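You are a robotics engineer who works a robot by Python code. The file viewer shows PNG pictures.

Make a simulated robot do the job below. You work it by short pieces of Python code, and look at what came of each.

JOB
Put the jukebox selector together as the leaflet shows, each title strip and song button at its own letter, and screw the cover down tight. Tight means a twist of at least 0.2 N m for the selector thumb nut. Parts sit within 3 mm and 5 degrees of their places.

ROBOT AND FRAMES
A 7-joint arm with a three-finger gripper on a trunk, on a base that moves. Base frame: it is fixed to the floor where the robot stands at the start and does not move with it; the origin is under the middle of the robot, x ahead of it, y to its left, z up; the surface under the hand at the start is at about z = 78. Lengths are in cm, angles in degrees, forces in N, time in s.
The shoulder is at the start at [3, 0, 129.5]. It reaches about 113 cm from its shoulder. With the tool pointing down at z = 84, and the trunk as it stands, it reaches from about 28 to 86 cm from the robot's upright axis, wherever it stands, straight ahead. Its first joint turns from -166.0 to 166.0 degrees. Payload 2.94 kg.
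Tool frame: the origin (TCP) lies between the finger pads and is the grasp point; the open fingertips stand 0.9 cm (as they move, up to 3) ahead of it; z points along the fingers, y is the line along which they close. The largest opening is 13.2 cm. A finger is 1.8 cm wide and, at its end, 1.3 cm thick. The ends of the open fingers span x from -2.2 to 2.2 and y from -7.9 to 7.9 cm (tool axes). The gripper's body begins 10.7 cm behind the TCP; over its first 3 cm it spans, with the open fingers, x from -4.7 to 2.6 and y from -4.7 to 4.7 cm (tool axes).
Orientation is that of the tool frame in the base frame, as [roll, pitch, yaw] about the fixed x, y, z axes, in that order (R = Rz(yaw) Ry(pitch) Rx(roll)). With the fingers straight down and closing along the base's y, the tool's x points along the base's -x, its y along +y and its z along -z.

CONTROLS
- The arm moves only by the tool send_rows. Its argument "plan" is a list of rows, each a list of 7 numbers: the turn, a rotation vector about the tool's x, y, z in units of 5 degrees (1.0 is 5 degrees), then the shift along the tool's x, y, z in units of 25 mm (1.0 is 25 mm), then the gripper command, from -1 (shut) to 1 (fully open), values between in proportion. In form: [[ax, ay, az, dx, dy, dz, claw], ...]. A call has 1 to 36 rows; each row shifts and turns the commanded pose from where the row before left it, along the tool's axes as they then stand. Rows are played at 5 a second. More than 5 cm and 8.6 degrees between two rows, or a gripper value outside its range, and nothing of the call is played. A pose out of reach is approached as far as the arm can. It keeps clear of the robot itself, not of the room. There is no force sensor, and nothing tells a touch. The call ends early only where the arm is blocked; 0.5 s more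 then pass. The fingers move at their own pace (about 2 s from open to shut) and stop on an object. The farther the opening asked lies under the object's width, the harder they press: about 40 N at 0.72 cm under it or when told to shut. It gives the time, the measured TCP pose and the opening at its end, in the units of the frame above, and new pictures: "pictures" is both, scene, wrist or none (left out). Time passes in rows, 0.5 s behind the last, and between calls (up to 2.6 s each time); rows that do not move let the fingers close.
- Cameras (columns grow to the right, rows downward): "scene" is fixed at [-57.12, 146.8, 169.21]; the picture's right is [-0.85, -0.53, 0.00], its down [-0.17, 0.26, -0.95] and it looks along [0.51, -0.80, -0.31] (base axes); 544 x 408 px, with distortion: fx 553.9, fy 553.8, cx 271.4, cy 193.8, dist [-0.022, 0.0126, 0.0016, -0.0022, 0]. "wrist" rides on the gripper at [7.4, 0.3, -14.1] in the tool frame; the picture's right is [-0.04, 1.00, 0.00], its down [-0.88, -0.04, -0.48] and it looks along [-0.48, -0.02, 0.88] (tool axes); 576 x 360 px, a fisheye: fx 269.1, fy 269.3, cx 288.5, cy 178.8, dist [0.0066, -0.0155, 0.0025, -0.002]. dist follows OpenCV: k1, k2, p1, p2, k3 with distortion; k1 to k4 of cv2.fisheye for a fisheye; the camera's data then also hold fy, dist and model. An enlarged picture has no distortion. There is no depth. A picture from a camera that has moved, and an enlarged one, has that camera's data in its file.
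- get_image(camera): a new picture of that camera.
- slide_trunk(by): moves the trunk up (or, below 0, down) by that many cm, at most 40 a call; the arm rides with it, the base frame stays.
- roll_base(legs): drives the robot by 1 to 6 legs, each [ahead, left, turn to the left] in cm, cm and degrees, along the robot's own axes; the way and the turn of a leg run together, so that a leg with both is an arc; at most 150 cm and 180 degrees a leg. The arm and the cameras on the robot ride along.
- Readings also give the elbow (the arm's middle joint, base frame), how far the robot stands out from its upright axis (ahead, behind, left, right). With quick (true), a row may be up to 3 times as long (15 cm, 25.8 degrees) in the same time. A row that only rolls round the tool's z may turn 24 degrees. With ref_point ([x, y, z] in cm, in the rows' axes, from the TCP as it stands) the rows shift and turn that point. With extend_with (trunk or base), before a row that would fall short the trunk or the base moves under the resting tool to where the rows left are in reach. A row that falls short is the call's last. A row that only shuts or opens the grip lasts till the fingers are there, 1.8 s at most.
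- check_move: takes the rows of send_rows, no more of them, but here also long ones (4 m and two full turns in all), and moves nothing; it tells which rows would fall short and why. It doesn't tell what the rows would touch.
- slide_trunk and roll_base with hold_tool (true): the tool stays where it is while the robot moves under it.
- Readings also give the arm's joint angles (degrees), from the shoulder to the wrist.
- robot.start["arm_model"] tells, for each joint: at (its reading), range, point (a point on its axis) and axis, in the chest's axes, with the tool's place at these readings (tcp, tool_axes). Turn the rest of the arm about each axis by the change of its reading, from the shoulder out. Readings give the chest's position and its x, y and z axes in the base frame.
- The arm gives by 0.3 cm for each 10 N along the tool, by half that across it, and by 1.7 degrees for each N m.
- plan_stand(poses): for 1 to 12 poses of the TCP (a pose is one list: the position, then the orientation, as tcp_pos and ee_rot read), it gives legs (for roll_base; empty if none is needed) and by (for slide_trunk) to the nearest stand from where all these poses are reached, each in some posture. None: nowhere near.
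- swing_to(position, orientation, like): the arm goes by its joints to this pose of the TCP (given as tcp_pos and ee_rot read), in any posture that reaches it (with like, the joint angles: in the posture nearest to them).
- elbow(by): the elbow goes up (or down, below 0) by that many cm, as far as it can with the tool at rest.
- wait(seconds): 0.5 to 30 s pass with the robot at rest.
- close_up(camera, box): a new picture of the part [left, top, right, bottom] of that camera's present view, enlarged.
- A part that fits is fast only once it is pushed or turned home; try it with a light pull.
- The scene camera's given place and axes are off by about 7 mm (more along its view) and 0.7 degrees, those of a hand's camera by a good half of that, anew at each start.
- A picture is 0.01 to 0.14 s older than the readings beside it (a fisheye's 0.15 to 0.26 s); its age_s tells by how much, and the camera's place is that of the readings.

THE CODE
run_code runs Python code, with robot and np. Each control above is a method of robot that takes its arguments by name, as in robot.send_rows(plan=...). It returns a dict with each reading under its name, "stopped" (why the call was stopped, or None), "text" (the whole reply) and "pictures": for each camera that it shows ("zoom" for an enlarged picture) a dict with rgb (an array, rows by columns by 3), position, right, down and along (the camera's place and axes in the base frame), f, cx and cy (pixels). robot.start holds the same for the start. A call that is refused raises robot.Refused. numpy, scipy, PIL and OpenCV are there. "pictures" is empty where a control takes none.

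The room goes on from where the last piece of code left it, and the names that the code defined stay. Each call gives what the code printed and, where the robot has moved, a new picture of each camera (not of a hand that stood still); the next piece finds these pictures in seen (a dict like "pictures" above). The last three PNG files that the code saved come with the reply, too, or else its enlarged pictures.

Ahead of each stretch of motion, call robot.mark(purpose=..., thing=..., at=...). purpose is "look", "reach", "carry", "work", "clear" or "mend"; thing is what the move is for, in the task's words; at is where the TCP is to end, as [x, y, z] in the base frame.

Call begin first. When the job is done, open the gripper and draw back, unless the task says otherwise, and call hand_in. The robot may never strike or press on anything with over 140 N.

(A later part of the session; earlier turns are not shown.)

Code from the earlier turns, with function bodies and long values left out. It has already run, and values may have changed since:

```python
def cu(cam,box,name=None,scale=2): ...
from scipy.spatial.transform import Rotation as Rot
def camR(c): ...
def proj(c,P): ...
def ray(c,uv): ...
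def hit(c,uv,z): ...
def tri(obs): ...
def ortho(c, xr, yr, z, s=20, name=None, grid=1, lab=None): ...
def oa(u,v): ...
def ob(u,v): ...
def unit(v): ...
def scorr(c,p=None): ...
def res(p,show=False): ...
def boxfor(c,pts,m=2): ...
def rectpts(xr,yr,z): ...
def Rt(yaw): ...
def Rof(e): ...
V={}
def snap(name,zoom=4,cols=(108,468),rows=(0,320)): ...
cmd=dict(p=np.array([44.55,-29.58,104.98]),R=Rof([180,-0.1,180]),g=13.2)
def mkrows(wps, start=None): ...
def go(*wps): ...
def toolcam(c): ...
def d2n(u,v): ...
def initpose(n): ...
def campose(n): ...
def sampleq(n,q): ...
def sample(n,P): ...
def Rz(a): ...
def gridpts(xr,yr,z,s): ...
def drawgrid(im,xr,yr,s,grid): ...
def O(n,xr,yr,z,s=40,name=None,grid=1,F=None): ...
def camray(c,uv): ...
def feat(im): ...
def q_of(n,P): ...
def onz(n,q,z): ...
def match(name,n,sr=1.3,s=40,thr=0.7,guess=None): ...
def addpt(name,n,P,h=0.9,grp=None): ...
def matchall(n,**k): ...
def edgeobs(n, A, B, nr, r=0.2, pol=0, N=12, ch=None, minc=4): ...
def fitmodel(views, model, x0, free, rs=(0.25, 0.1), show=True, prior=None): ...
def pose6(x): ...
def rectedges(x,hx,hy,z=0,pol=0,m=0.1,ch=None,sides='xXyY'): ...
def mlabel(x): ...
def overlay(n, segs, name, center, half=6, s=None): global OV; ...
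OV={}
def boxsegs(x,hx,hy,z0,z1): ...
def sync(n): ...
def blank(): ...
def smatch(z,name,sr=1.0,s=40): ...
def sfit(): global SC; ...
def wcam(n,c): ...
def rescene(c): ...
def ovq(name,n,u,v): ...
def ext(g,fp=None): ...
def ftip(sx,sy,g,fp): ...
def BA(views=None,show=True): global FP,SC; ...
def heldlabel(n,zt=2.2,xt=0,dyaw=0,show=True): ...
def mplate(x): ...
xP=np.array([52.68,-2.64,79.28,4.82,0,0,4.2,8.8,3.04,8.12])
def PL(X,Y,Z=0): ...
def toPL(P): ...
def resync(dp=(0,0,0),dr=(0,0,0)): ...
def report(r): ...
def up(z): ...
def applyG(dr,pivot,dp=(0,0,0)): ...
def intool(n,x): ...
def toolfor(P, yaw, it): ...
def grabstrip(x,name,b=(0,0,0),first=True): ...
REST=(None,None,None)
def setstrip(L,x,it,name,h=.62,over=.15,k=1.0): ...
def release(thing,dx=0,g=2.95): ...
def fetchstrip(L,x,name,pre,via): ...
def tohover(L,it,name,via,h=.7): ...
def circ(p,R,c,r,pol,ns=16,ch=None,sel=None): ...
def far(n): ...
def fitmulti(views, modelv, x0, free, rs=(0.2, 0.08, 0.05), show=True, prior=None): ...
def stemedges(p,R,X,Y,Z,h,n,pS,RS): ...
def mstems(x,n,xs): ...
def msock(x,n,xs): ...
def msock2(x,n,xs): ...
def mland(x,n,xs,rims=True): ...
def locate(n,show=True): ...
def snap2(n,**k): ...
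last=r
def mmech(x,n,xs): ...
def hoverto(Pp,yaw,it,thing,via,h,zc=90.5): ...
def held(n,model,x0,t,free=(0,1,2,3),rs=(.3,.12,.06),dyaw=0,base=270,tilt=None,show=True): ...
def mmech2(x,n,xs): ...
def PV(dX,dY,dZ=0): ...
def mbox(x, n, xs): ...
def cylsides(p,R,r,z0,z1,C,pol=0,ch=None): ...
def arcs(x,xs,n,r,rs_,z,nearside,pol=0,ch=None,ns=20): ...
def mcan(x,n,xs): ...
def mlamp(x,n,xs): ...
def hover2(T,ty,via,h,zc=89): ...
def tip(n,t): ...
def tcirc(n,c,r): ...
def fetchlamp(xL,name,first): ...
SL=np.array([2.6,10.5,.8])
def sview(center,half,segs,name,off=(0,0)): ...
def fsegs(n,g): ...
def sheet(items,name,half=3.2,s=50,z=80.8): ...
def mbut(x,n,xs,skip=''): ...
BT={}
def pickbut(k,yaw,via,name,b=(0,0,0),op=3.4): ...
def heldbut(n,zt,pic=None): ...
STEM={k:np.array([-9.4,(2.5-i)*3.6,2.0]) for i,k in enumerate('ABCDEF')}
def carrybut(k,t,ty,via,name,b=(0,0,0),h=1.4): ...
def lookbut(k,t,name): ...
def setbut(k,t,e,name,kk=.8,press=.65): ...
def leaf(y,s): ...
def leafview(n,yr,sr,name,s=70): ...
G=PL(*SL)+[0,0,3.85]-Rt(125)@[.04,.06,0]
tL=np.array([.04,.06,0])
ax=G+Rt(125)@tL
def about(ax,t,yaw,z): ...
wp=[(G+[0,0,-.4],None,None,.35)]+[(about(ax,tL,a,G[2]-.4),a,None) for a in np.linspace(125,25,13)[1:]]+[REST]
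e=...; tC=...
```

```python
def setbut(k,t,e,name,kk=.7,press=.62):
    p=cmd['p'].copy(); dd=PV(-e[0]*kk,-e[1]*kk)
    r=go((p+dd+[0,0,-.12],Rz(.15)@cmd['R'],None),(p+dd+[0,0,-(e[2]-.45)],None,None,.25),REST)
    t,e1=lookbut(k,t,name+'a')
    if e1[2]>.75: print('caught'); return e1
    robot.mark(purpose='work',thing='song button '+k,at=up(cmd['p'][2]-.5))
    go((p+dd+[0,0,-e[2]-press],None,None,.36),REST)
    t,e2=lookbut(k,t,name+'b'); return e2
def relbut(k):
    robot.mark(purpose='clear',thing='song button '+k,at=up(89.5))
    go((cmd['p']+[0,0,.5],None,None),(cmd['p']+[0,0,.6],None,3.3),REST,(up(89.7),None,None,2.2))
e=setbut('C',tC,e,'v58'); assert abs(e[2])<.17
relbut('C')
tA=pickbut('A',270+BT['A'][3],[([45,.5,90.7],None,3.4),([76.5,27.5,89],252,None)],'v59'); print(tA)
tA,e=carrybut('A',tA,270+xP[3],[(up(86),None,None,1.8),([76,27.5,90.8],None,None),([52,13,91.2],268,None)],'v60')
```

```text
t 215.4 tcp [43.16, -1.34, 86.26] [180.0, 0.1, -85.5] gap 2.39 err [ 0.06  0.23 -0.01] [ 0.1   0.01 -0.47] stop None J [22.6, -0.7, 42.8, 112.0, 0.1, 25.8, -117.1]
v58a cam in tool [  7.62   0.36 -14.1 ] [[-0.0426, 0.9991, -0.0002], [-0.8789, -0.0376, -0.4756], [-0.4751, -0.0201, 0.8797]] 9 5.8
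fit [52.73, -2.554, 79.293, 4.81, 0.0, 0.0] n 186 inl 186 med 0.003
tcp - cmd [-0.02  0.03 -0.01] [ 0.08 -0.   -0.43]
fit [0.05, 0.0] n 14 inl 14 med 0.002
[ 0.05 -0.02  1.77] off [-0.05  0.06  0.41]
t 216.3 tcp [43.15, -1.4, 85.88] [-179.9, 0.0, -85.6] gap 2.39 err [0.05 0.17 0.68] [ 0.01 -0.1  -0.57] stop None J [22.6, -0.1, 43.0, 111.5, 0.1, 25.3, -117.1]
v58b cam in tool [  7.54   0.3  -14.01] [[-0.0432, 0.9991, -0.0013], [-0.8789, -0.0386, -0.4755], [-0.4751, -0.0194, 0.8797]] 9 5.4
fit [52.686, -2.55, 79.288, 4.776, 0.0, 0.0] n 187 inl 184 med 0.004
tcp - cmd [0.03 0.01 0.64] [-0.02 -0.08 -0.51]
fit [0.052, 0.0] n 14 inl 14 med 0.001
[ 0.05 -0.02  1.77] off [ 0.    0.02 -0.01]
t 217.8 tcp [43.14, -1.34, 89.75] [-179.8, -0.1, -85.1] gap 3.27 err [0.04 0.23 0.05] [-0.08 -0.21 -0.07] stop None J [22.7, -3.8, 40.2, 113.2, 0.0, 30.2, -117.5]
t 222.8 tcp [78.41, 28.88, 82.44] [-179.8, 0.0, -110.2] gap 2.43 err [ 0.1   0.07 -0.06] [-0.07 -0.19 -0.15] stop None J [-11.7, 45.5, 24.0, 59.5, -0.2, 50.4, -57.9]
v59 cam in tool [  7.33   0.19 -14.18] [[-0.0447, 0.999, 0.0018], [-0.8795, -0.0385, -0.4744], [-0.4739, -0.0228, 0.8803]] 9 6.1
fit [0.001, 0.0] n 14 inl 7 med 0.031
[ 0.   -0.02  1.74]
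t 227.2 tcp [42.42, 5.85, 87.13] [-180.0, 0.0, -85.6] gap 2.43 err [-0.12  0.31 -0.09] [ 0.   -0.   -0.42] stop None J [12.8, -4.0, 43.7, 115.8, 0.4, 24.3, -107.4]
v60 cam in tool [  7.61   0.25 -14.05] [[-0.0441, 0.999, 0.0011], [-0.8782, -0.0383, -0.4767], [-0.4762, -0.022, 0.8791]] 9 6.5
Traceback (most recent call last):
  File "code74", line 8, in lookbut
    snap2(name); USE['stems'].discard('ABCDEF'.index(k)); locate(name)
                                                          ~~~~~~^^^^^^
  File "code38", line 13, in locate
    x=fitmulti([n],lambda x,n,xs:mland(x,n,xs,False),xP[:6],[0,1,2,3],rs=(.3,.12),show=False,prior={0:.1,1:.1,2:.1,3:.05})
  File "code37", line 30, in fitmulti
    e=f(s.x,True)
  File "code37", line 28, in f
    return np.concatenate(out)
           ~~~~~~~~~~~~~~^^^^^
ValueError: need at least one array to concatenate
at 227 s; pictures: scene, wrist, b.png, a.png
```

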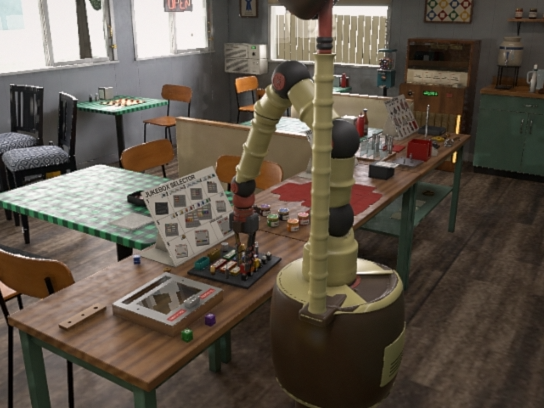

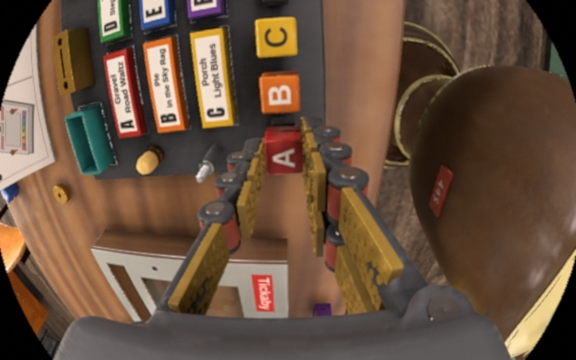

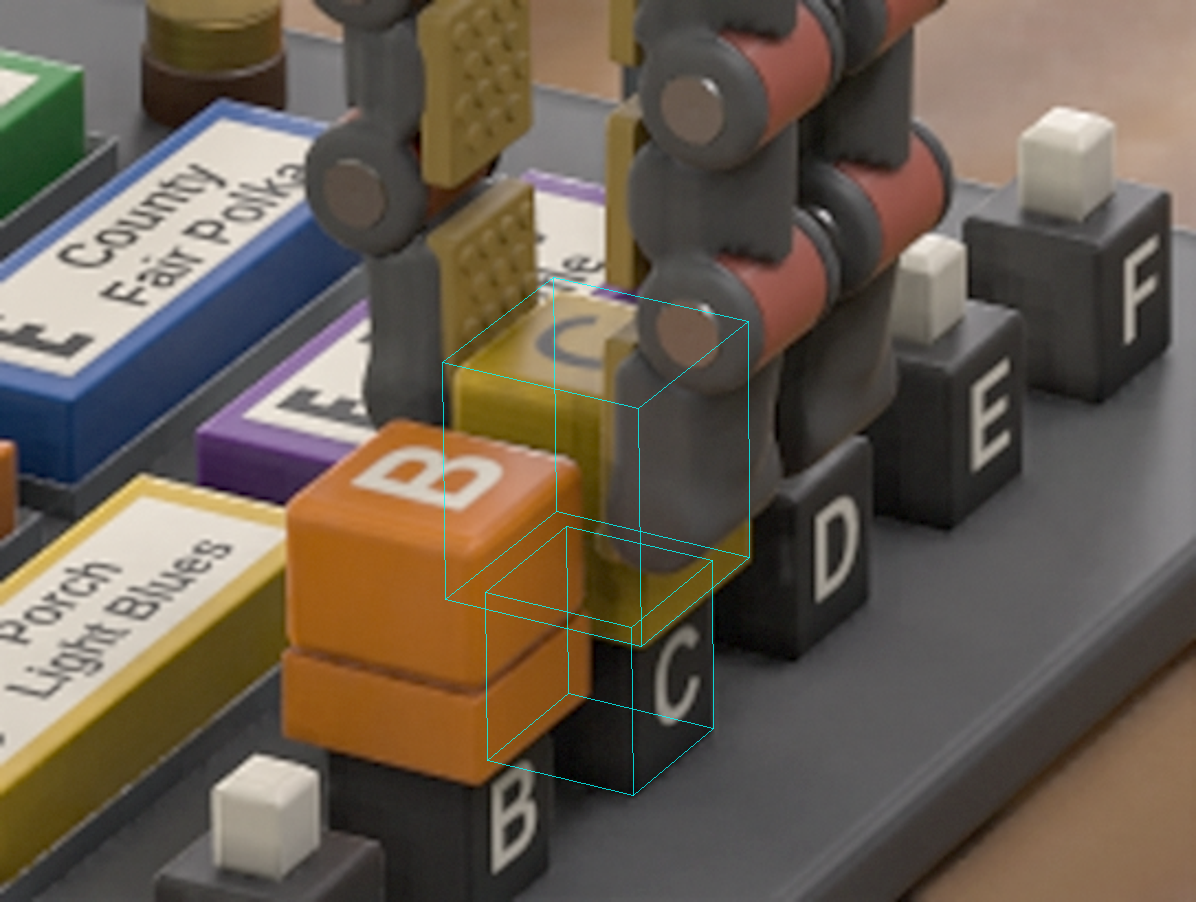

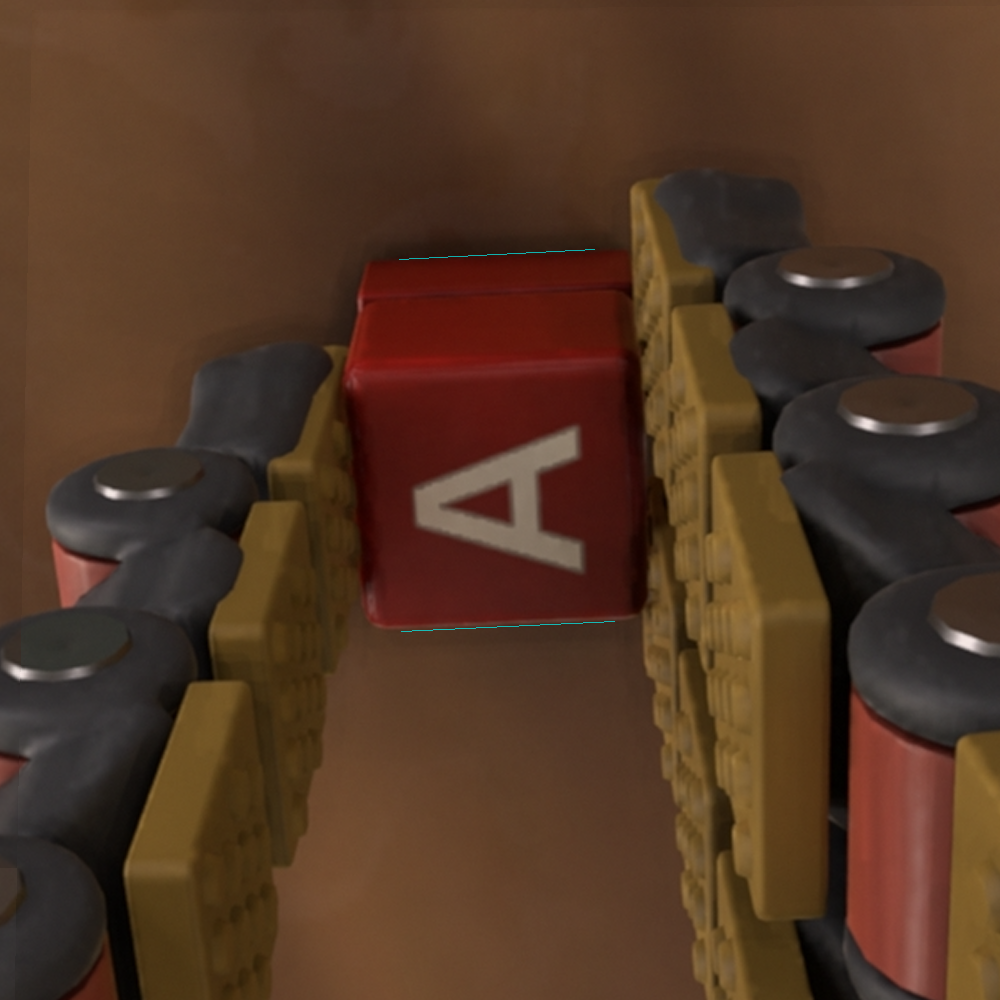

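```python
applyG((0,0,-.2),(44,2,85))
DONE=['B','C']
_mland=mland
def mland(x,n,xs,rims=True):
    E=_mland(x,n,xs,rims); p,R=pose6(x); pS,RS=pose6(xs)
    for k in DONE:
        c=STEM[k]+[0,0,2.8]
        E+=mbut(np.r_[p+R@c,x[3:6],1.18,2.8],n,np.r_[pS+RS@c,xs[3:6],1.18,2.8])
    return E
def locate(n,show=True):
    x=xP[:6].copy()
    try: x=fitmulti([n],lambda x,n,xs:mland(x,n,xs,False),x,[0,1],rs=(.3,.12),show=False,prior={0:.1,1:.1})
    except ValueError: print('no first stage')
    x=fitmulti([n],mland,x,[0,1,2,3],rs=(.15,.08,.05),show=show)
    p,R=pose6(x); p0,R0=pose6(xP); G=R0@R.T; v=V[n]; v['p']=p0+G@(v['p']-p); v['R']=G@v['R']
    print('tcp - cmd',v['p']-cmd['p'],Rot.from_matrix(v['R']@cmd['R'].T).as_rotvec(degrees=True))
tA,e=lookbut('A',tA,'v60')
```

```text
v60 cam in tool [  7.61   0.25 -14.05] [[-0.0441, 0.999, 0.0011], [-0.8782, -0.0383, -0.4767], [-0.4762, -0.022, 0.8791]] 9 6.5
fit [52.654, -2.564, 79.341, 4.805, 0.0, 0.0] n 210 inl 189 med 0.006
tcp - cmd [-0.07  0.13 -0.17] [ 0.02 -0.05 -0.22]
fit [0.007, 0.0] n 14 inl 8 med 0.014
[ 0.01 -0.02  1.74] off [-0.04  0.14  1.23]
at 227 s; pictures: a.png, b.png
```

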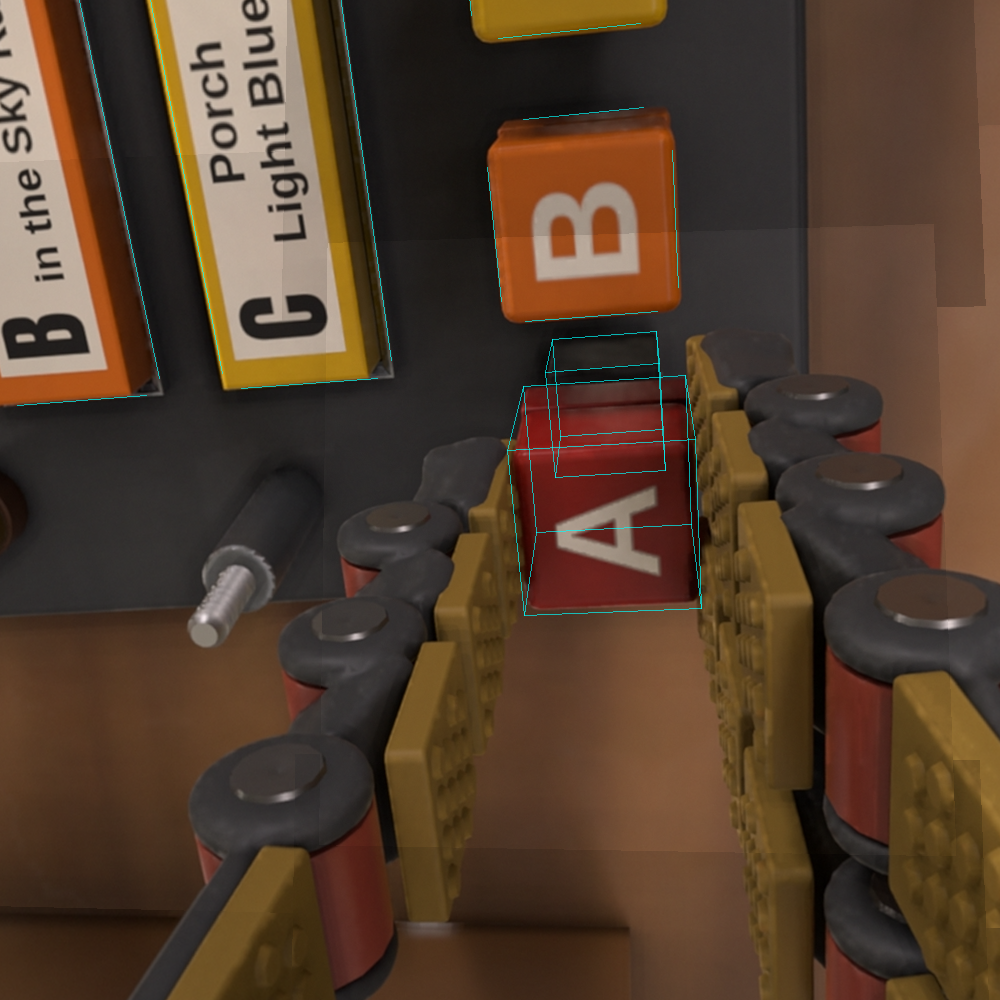

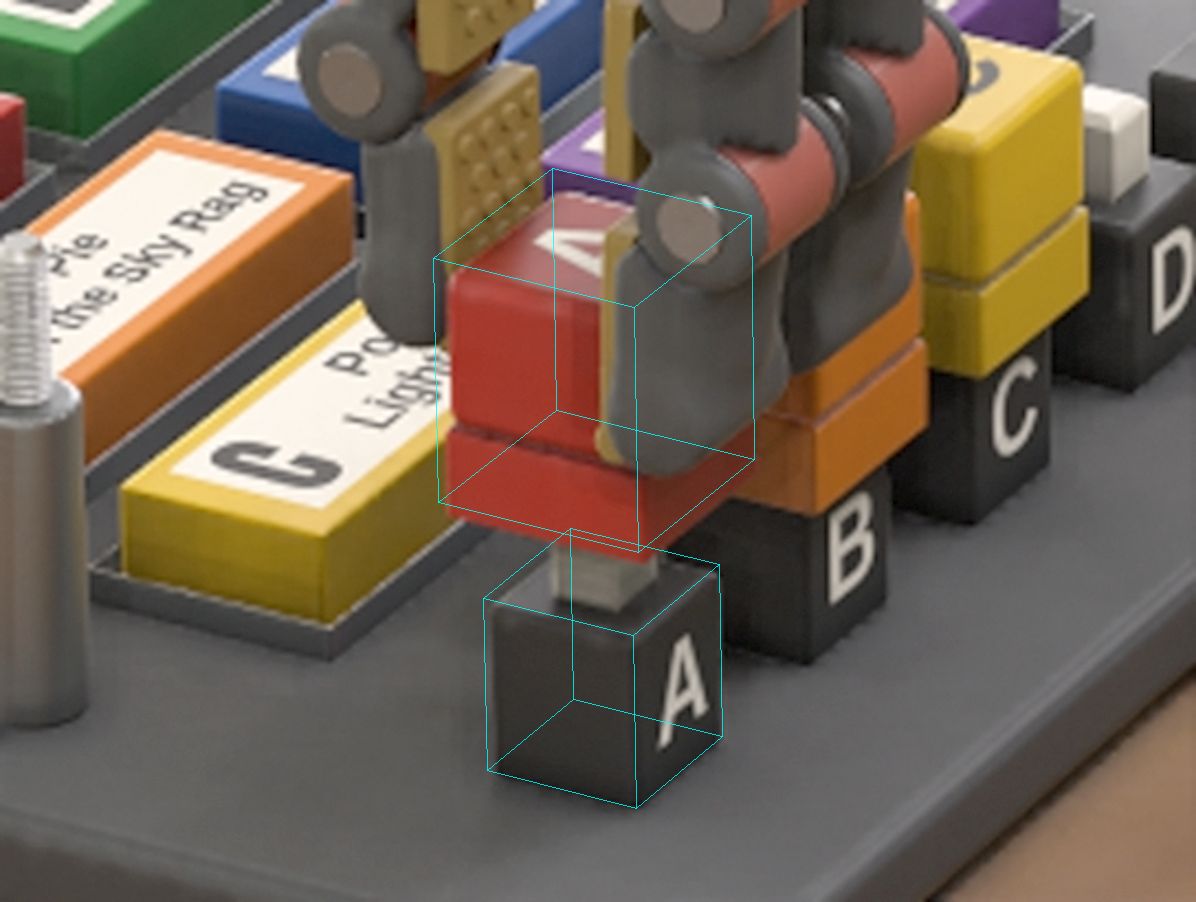

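```python
e=setbut('A',tA,np.array([-.04,.16,1.2]),'v61'); assert abs(e[2])<.2
DONE.append('A'); relbut('A')
G=np.array([36.3,32.6,82.5])
robot.mark(purpose='reach',thing='song button F',at=list(G))
go(([41,9,91],262,3.5),([36.5,31.5,90.5],183,None),(G+[0,0,5],180,None,3),(G+[0,0,4.5],None,None),REST,REST)
snap('v62',cols=(60,516)); initpose('v62'); print(V['v62']['p']-cmd['p'])
BT['F']=fitmulti(['v62'],mbut,[36.3,32.6,80.75,-90,0,0,1.18,2.8],[0,1,3],rs=(.4,.15,.06))
BT['D']=fitmulti(['v62'],mbut,[36.7,42.8,80.75,86,0,0,1.18,2.8],[0,1,3],rs=(.4,.15,.06))
overlay('v62',mbut(BT['F'],'v62',BT['F'])+mbut(BT['D'],'v62',BT['D']),'a.png',np.array([39,36,81]),11)
```

```text
t 228.2 tcp [42.51, 5.72, 86.35] [-180.0, 0.0, -85.6] gap 2.43 err [-0.08  0.29 -0.12] [ 0.   -0.   -0.37] stop None J [13.0, -3.2, 44.3, 115.3, 0.4, 23.3, -107.6]
v61a cam in tool [  7.73   0.21 -14.01] [[-0.0447, 0.999, 0.0026], [-0.8773, -0.038, -0.4784], [-0.4778, -0.0236, 0.8781]] 9 6.5
fit [52.759, -2.607, 79.148, 4.813, 0.0, 0.0] n 203 inl 202 med 0.006
tcp - cmd [-0.08  0.12 -0.02] [ 0.07 -0.09 -0.39]
fit [0.007, 0.0] n 14 inl 9 med 0.014
[ 0.01 -0.02  1.74] off [-0.02  0.01  0.63]
t 229.1 tcp [42.54, 5.54, 86.0] [-179.9, -0.1, -85.6] gap 2.43 err [-0.05  0.11  0.6 ] [-0.09 -0.11 -0.37] stop None J [12.9, -2.6, 44.6, 114.9, 0.3, 22.7, -107.5]
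v61b cam in tool [  7.55   0.39 -13.99] [[-0.0428, 0.9991, 0.0031], [-0.8776, -0.0361, -0.478], [-0.4774, -0.0231, 0.8784]] 9 6.0
fit [52.656, -2.666, 79.321, 4.869, 0.0, 0.0] n 203 inl 196 med 0.008
tcp - cmd [-0.04  0.08  0.52] [-0.03 -0.21 -0.39]
fit [0.011, 0.0] n 14 inl 13 med 0.011
[ 0.01 -0.02  1.74] off [ 0.02 -0.04  0.1 ]
t 230.6 tcp [42.56, 5.7, 89.75] [-179.8, -0.1, -85.5] gap 3.26 err [-0.03  0.27  0.05] [-0.08 -0.21 -0.27] stop None J [12.8, -6.5, 41.6, 116.9, 0.1, 27.7, -107.3]
t 234.0 tcp [36.31, 32.73, 86.94] [-179.9, 0.1, -179.9] gap 3.48 err [ 0.01  0.13 -0.06] [-0.1 -0.1  0.1] stop None J [-32.0, -5.7, 44.2, 118.2, -0.4, 22.9, 32.4]
v62 cam in tool [  7.4    0.13 -14.08] [[-0.042, 0.9991, 0.0007], [-0.8783, -0.0366, -0.4768], [-0.4763, -0.0206, 0.879]] 12 8.4
[ 0.02  0.05 -0.06]
fit [36.603, 32.365, 80.75, -90.683, 0.0, 0.0, 1.18, 2.8] n 28 inl 26 med 0.002
fit [36.967, 42.513, 80.75, 84.641, 0.0, 0.0, 1.18, 2.8] n 28 inl 25 med 0.002
at 234 s; pictures: scene, wrist, b.png, a.png
```

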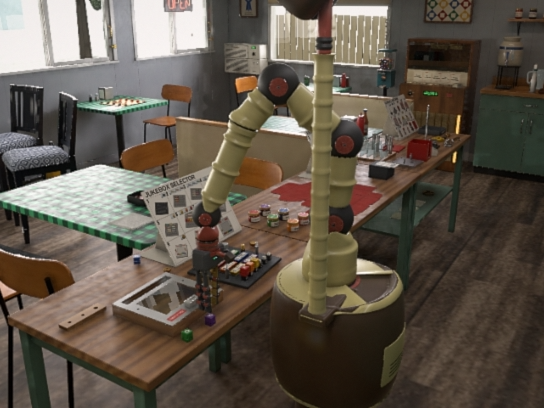

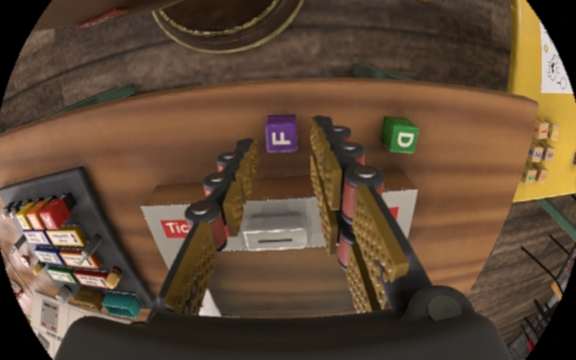

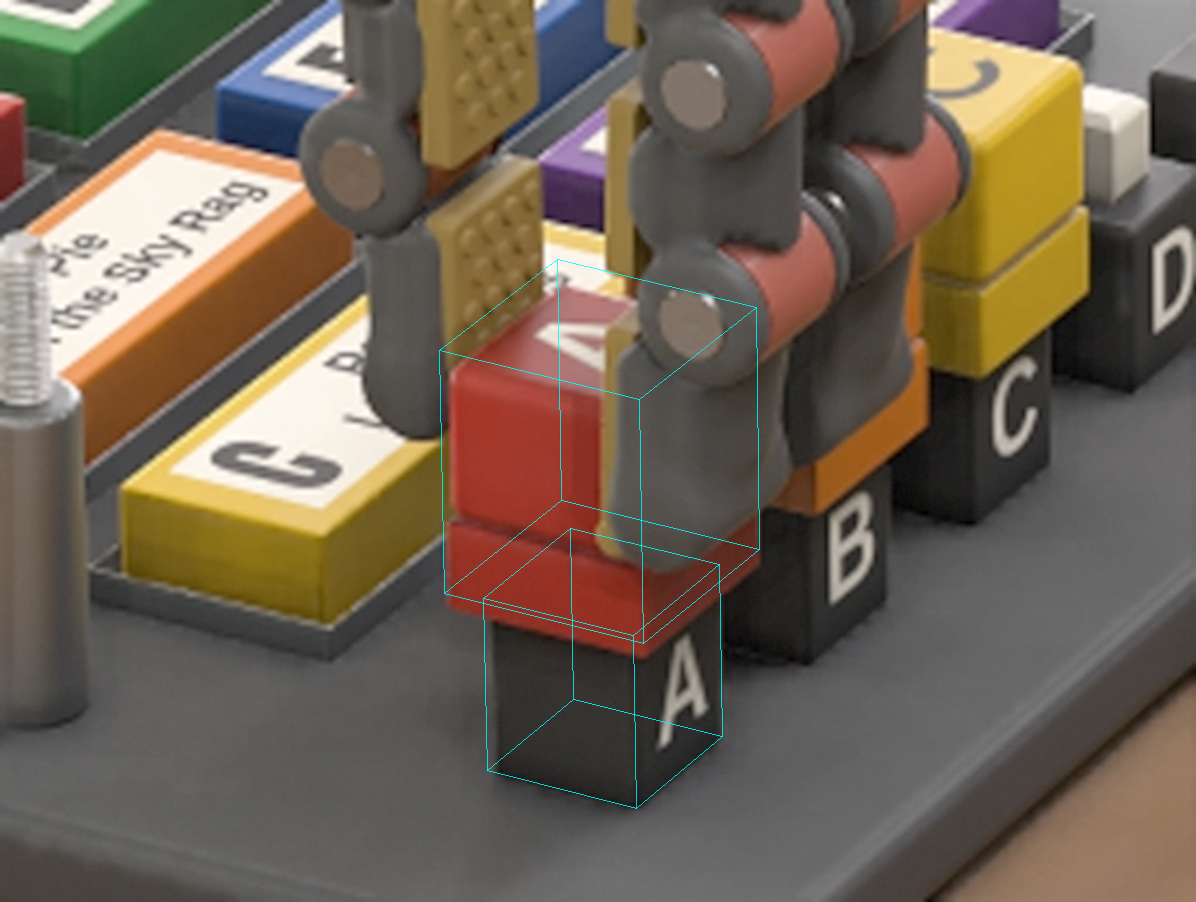

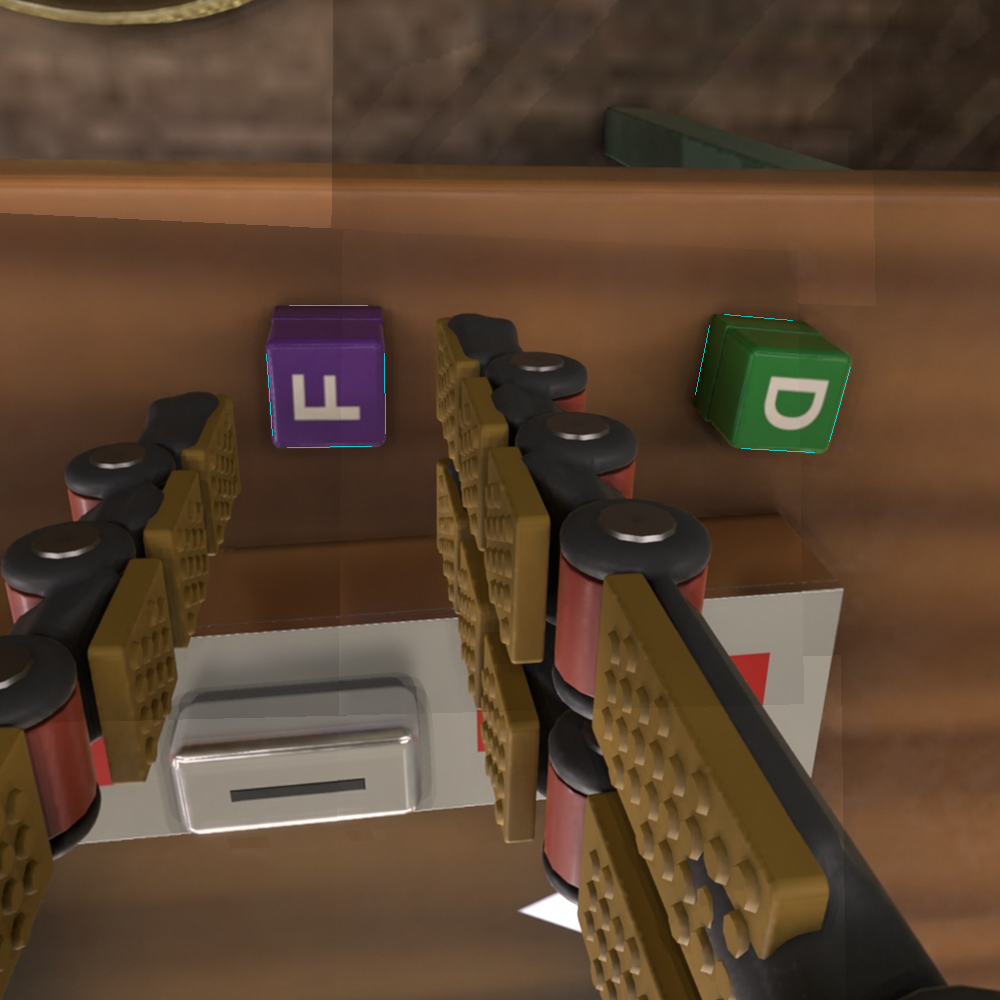

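```python
G=np.array([*BT['F'][:2],82.5])+[0,-.05,0]
go((G+[0,0,1.6],270+BT['F'][3],3.4,1.5),(G,None,None,.8),REST,(None,None,1.6)); assert last['finger_gap']>2
snap2('v63'); tF=heldbut('v63',V['v63']['p'][2]*.5+cmd['p'][2]*.5-80.75,'a.png'); print(tF)
tF,e=carrybut('F',tF,270+xP[3],[(up(86),None,None,1.8),([36.8,30.5,91],186,None),([41,5,91.2],245,None)],'v64')
```

```text
t 236.6 tcp [36.68, 32.64, 82.48] [-179.6, -0.2, 179.1] gap 2.39 err [ 0.08  0.32 -0.02] [-0.4   0.21 -0.22] stop None J [-31.7, -0.4, 47.6, 115.0, -0.7, 17.8, 33.3]
v63 cam in tool [  7.46   0.15 -14.04] [[-0.0429, 0.9991, -0.0019], [-0.8776, -0.0386, -0.4779], [-0.4775, -0.0188, 0.8784]] 9 5.7
fit [0.16, 0.0] n 14 inl 14 med 0.005
[ 0.16 -0.02  1.73]
t 242.1 tcp [44.01, -11.97, 87.25] [-179.9, -0.1, -85.2] gap 2.39 err [-0.03  0.27  0.04] [-0.09 -0.11 -0.02] stop None J [34.4, 5.9, 39.9, 104.3, -0.1, 29.7, -129.1]
v64 cam in tool [  7.53   0.31 -13.98] [[-0.0426, 0.9991, -0.0019], [-0.8794, -0.0384, -0.4746], [-0.4742, -0.0185, 0.8802]] 9 6.5
fit [52.667, -2.499, 79.322, 4.808, 0.0, 0.0] n 194 inl 184 med 0.007
tcp - cmd [-0.03  0.05 -0.06] [-0.15 -0.07  0.03]
fit [0.15, 0.0] n 14 inl 12 med 0.004
[ 0.15 -0.02  1.73] off [-0.02  0.05  1.34]
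at 242 s; pictures: scene, wrist, a.png, b.png
```

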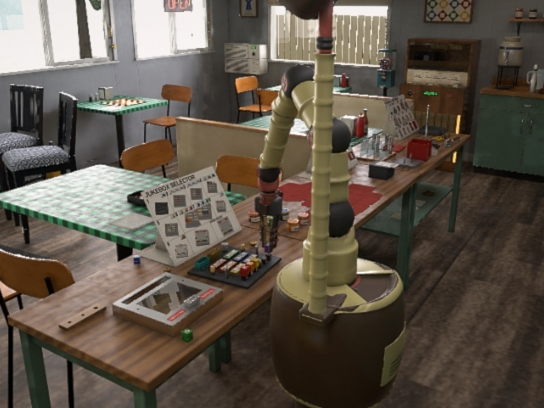

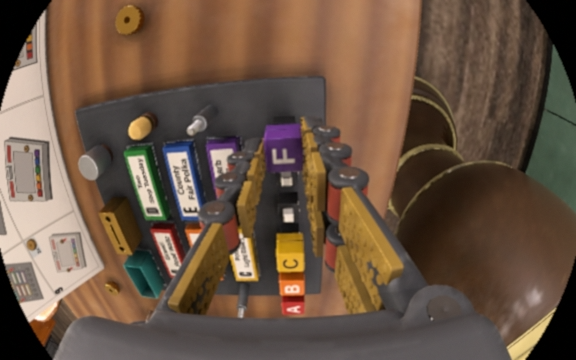

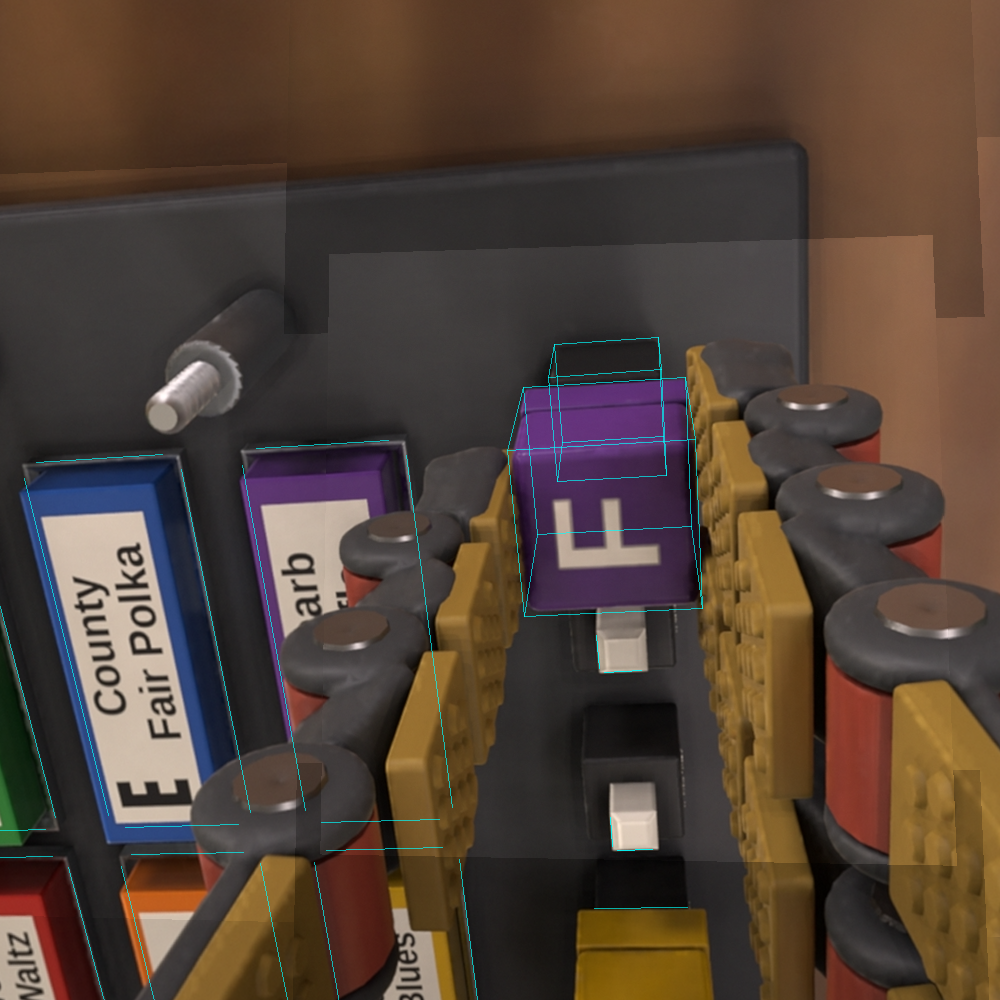

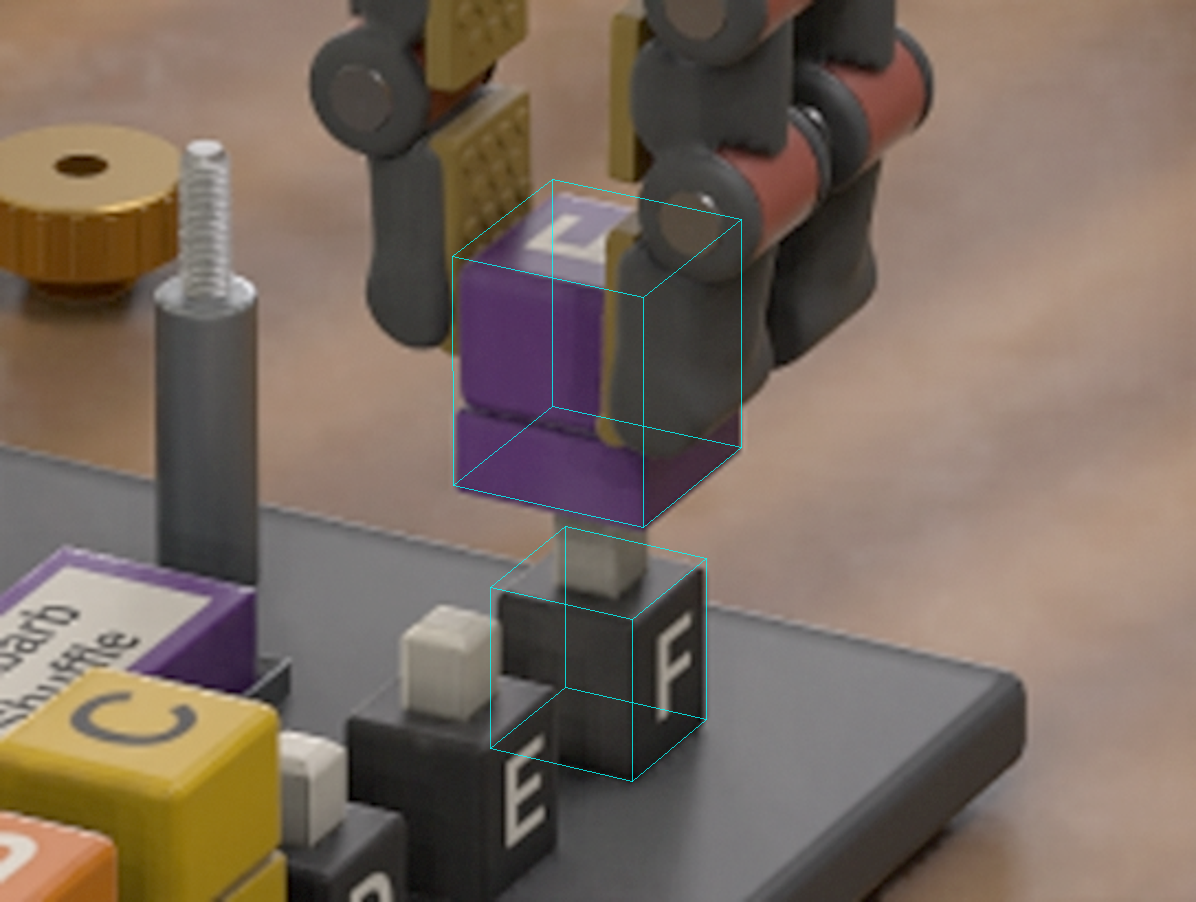

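```python
e=setbut('F',tF,e,'v65'); assert abs(e[2])<.2
DONE.append('F'); relbut('F')
tD=pickbut('D',90+BT['D'][3],[([43.5,-10,91],270,3.5),([37.2,41,90.5],178,None)],'v66',b=(0,-.1,0)); print(tD)
tD,e=carrybut('D',tD,90+xP[3],[(up(86),None,None,1.8),([37.2,40.5,91],170,None),([42,5,91.2],110,None)],'v67')
```

```text
t 243.3 tcp [44.21, -12.14, 86.24] [-180.0, -0.3, -85.2] gap 2.39 err [ 0.16  0.14 -0.08] [-0.3  -0.03 -0.17] stop None J [34.3, 6.8, 40.4, 103.9, -0.4, 28.5, -128.8]
v65a cam in tool [  7.49   0.31 -13.99] [[-0.0404, 0.9992, -0.0001], [-0.8786, -0.0356, -0.4762], [-0.4758, -0.0192, 0.8793]] 9 5.6
fit [52.776, -2.653, 79.093, 4.823, 0.0, 0.0] n 179 inl 170 med 0.006
tcp - cmd [0.05 0.11 0.06] [-0.3  -0.04 -0.08]
fit [0.151, 0.0] n 14 inl 14 med 0.005
[ 0.15 -0.02  1.73] off [0.07 0.05 0.57]
t 244.2 tcp [43.97, -12.1, 85.94] [-179.9, -0.1, -85.1] gap 2.39 err [-0.08  0.18  0.69] [-0.09 -0.11 -0.07] stop None J [34.5, 7.5, 40.6, 103.3, 0.0, 28.3, -129.3]
v65b cam in tool [  7.54   0.24 -13.92] [[-0.0437, 0.999, -0.0007], [-0.8782, -0.0387, -0.4767], [-0.4763, -0.0202, 0.8791]] 9 6.3
fit [52.621, -2.565, 79.306, 4.778, 0.0, 0.0] n 175 inl 167 med 0.008
tcp - cmd [0.01 0.04 0.58] [-0.08 -0.11 -0.03]
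fit [0.151, 0.0] n 14 inl 14 med 0.005
[ 0.15 -0.02  1.73] off [0.04 0.   0.02]
t 245.7 tcp [44.05, -12.0, 89.68] [-179.9, -0.2, -85.1] gap 3.29 err [-0.    0.28 -0.02] [-0.19 -0.12 -0.07] stop None J [34.5, 3.8, 38.4, 105.0, -0.1, 32.4, -129.2]
t 252.1 tcp [37.08, 42.61, 82.49] [-180.0, -0.1, 174.6] gap 2.38 err [ 0.11  0.2  -0.01] [ 0.01  0.1  -0.04] stop None J [-42.9, 6.6, 44.0, 107.3, -0.1, 22.0, 48.5]
v66 cam in tool [  7.39   0.25 -14.1 ] [[-0.0435, 0.999, 0.0025], [-0.8784, -0.0371, -0.4765], [-0.476, -0.023, 0.8791]] 9 6.0
fit [0.107, 0.0] n 14 inl 14 med 0.003
[ 0.11 -0.02  1.75]
t 257.3 tcp [43.27, -4.96, 87.29] [179.8, -0.1, 94.9] gap 2.38 err [-0.22  0.37  0.06] [ 0.12 -0.19  0.08] stop None J [27.1, 1.4, 40.9, 110.4, 0.4, 27.0, 57.8]
v67 cam in tool [  7.13   0.45 -14.02] [[-0.0425, 0.9991, -0.0008], [-0.8778, -0.0377, -0.4776], [-0.4772, -0.0196, 0.8786]] 9 6.4
fit [52.728, -2.423, 79.261, 4.797, 0.0, 0.0] n 277 inl 247 med 0.005
tcp - cmd [-0.17  0.    0.05] [ 0.07 -0.2   0.14]
fit [0.11, 0.0] n 14 inl 14 med 0.004
[ 0.11 -0.02  1.75] off [-0.16  0.02  1.45]
at 257 s; pictures: scene, wrist, a.png, b.png
```

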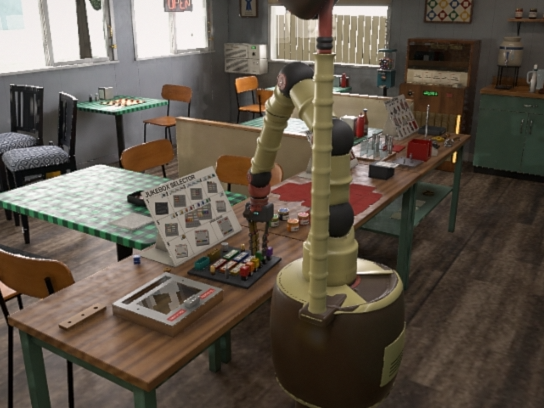

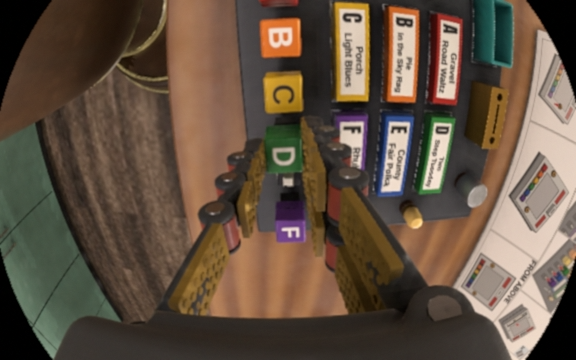

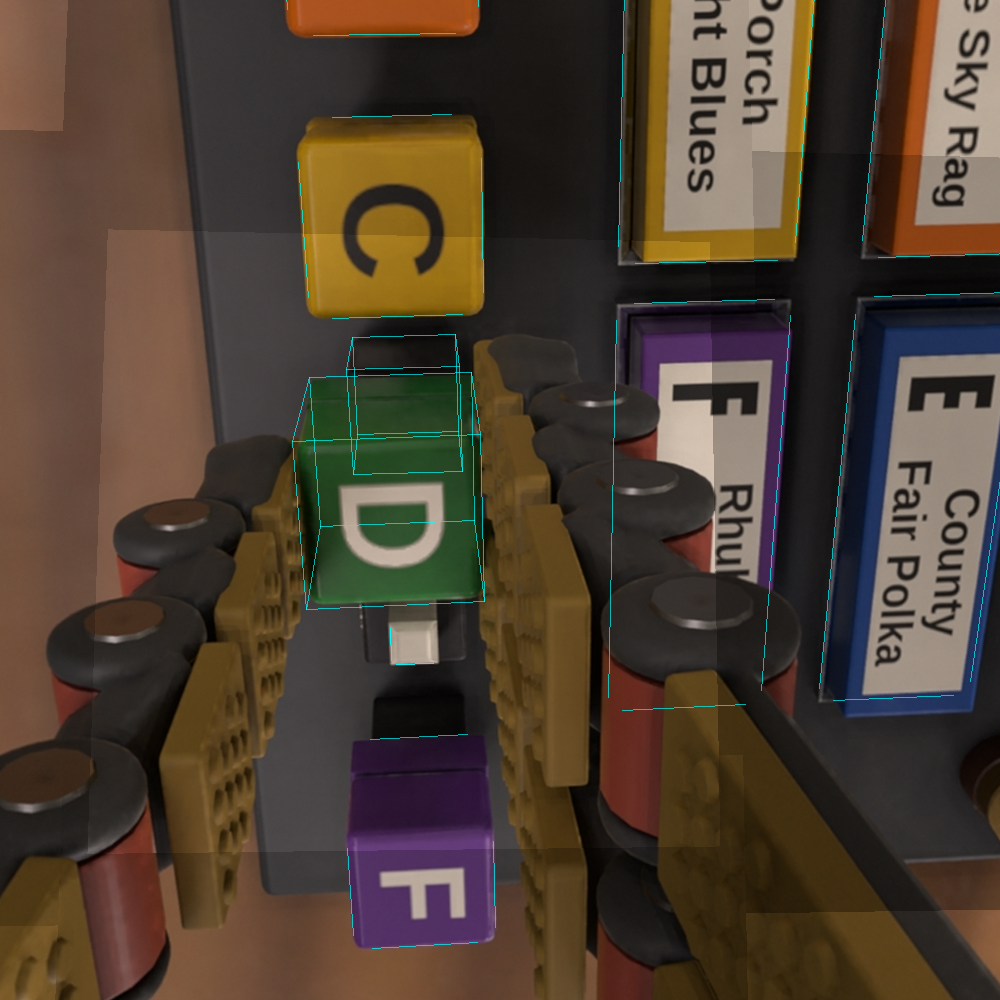

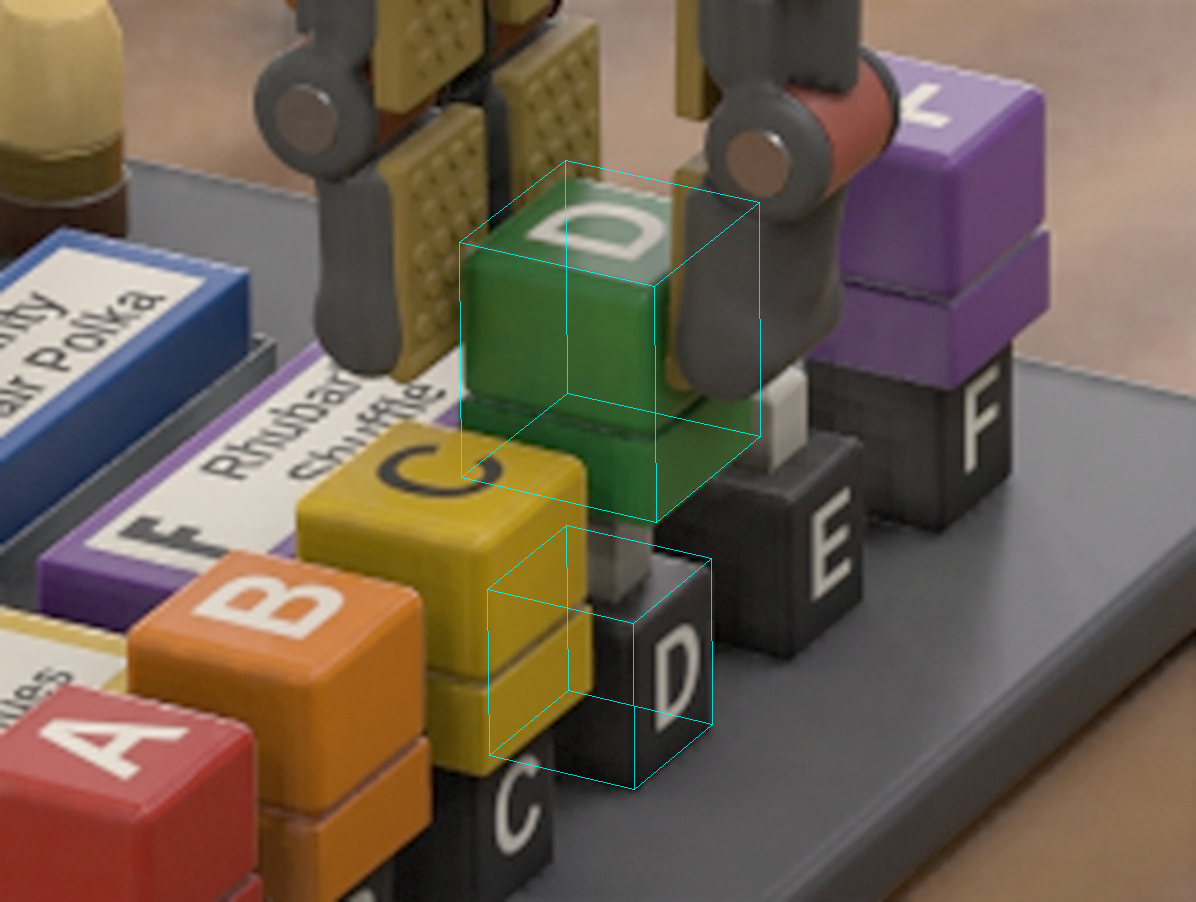

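```python
e=setbut('D',tD,e,'v68'); assert abs(e[2])<.2
DONE.append('D')
overlay('v25',[],'c.png',np.array([77,8.5,90]),16)
C,d1=OV['c.png'](824,380); _,d2=OV['c.png'](245,622); nn=unit(np.cross(d1,d2))
S=rescene(cu('scene',[135,160,255,270]))
for uv in [(70,120),(203,396)]:
    d=ray(S,uv); print(S['position']+d*((C-S['position'])@nn)/(d@nn))
LEAN=Rot.from_euler('y',-8,degrees=True).as_matrix()
RE=Rt(90+BT['E'][3])@LEAN; xd=Rt(90+BT['E'][3])[:,0]
GE=np.array([*BT['E'][:2],82.55])+xd*.33+[-.05,-.05,0]
wpE=[([45,-3,91],92,3.5),([68,19,91],Rt(58)@LEAN,None),(GE+[-3,4,7],RE,None),(GE+xd*.8+[0,0,3.6],None,None,3)]
print(robot.check_move(plan=mkrows([(up(89.7),None,None)]+wpE+[(GE,None,None)])[0])['text'])
cu('scene',[235,170,290,240],'a.png');
```

```text
t 258.6 tcp [43.42, -5.04, 86.15] [179.8, -0.2, 94.9] gap 2.38 err [-0.18  0.3  -0.08] [ 0.22 -0.18 -0.07] stop None J [27.2, 2.7, 41.6, 109.7, 0.5, 25.8, 57.6]
v68a cam in tool [  7.13   0.39 -14.06] [[-0.0423, 0.9991, 0.0019], [-0.878, -0.0363, -0.4772], [-0.4767, -0.0219, 0.8788]] 9 5.9
fit [52.651, -2.511, 79.005, 4.798, 0.0, 0.0] n 281 inl 249 med 0.005
tcp - cmd [-0.1   0.02  0.19] [ 0.18 -0.11 -0.01]
fit [0.11, 0.0] n 14 inl 14 med 0.004
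[ 0.11 -0.02  1.75] off [0.02 0.03 0.59]
t 259.5 tcp [43.42, -5.12, 85.83] [-180.0, -0.1, 94.9] gap 2.38 err [-0.18  0.22  0.67] [ 0.1   0.01 -0.07] stop None J [27.0, 3.4, 41.8, 109.2, 0.0, 25.6, 58.2]
v68b cam in tool [  7.3    0.43 -14.07] [[-0.0429, 0.9991, 0.0026], [-0.8797, -0.0365, -0.474], [-0.4735, -0.0227, 0.8805]] 9 6.5
fit [52.683, -2.453, 79.223, 4.805, 0.0, 0.0] n 280 inl 258 med 0.007
tcp - cmd [-0.13 -0.    0.71] [ 0.17  0.1  -0.03]
fit [0.11, 0.0] n 14 inl 14 med 0.005
[ 0.11 -0.02  1.75] off [-0.03  0.01  0.04]
[ 85.89   9.03 104.39]
[70.44  9.14 78.47]
every row is in reach
at 260 s; pictures: scene, wrist, b.png, c.png, a.png
```

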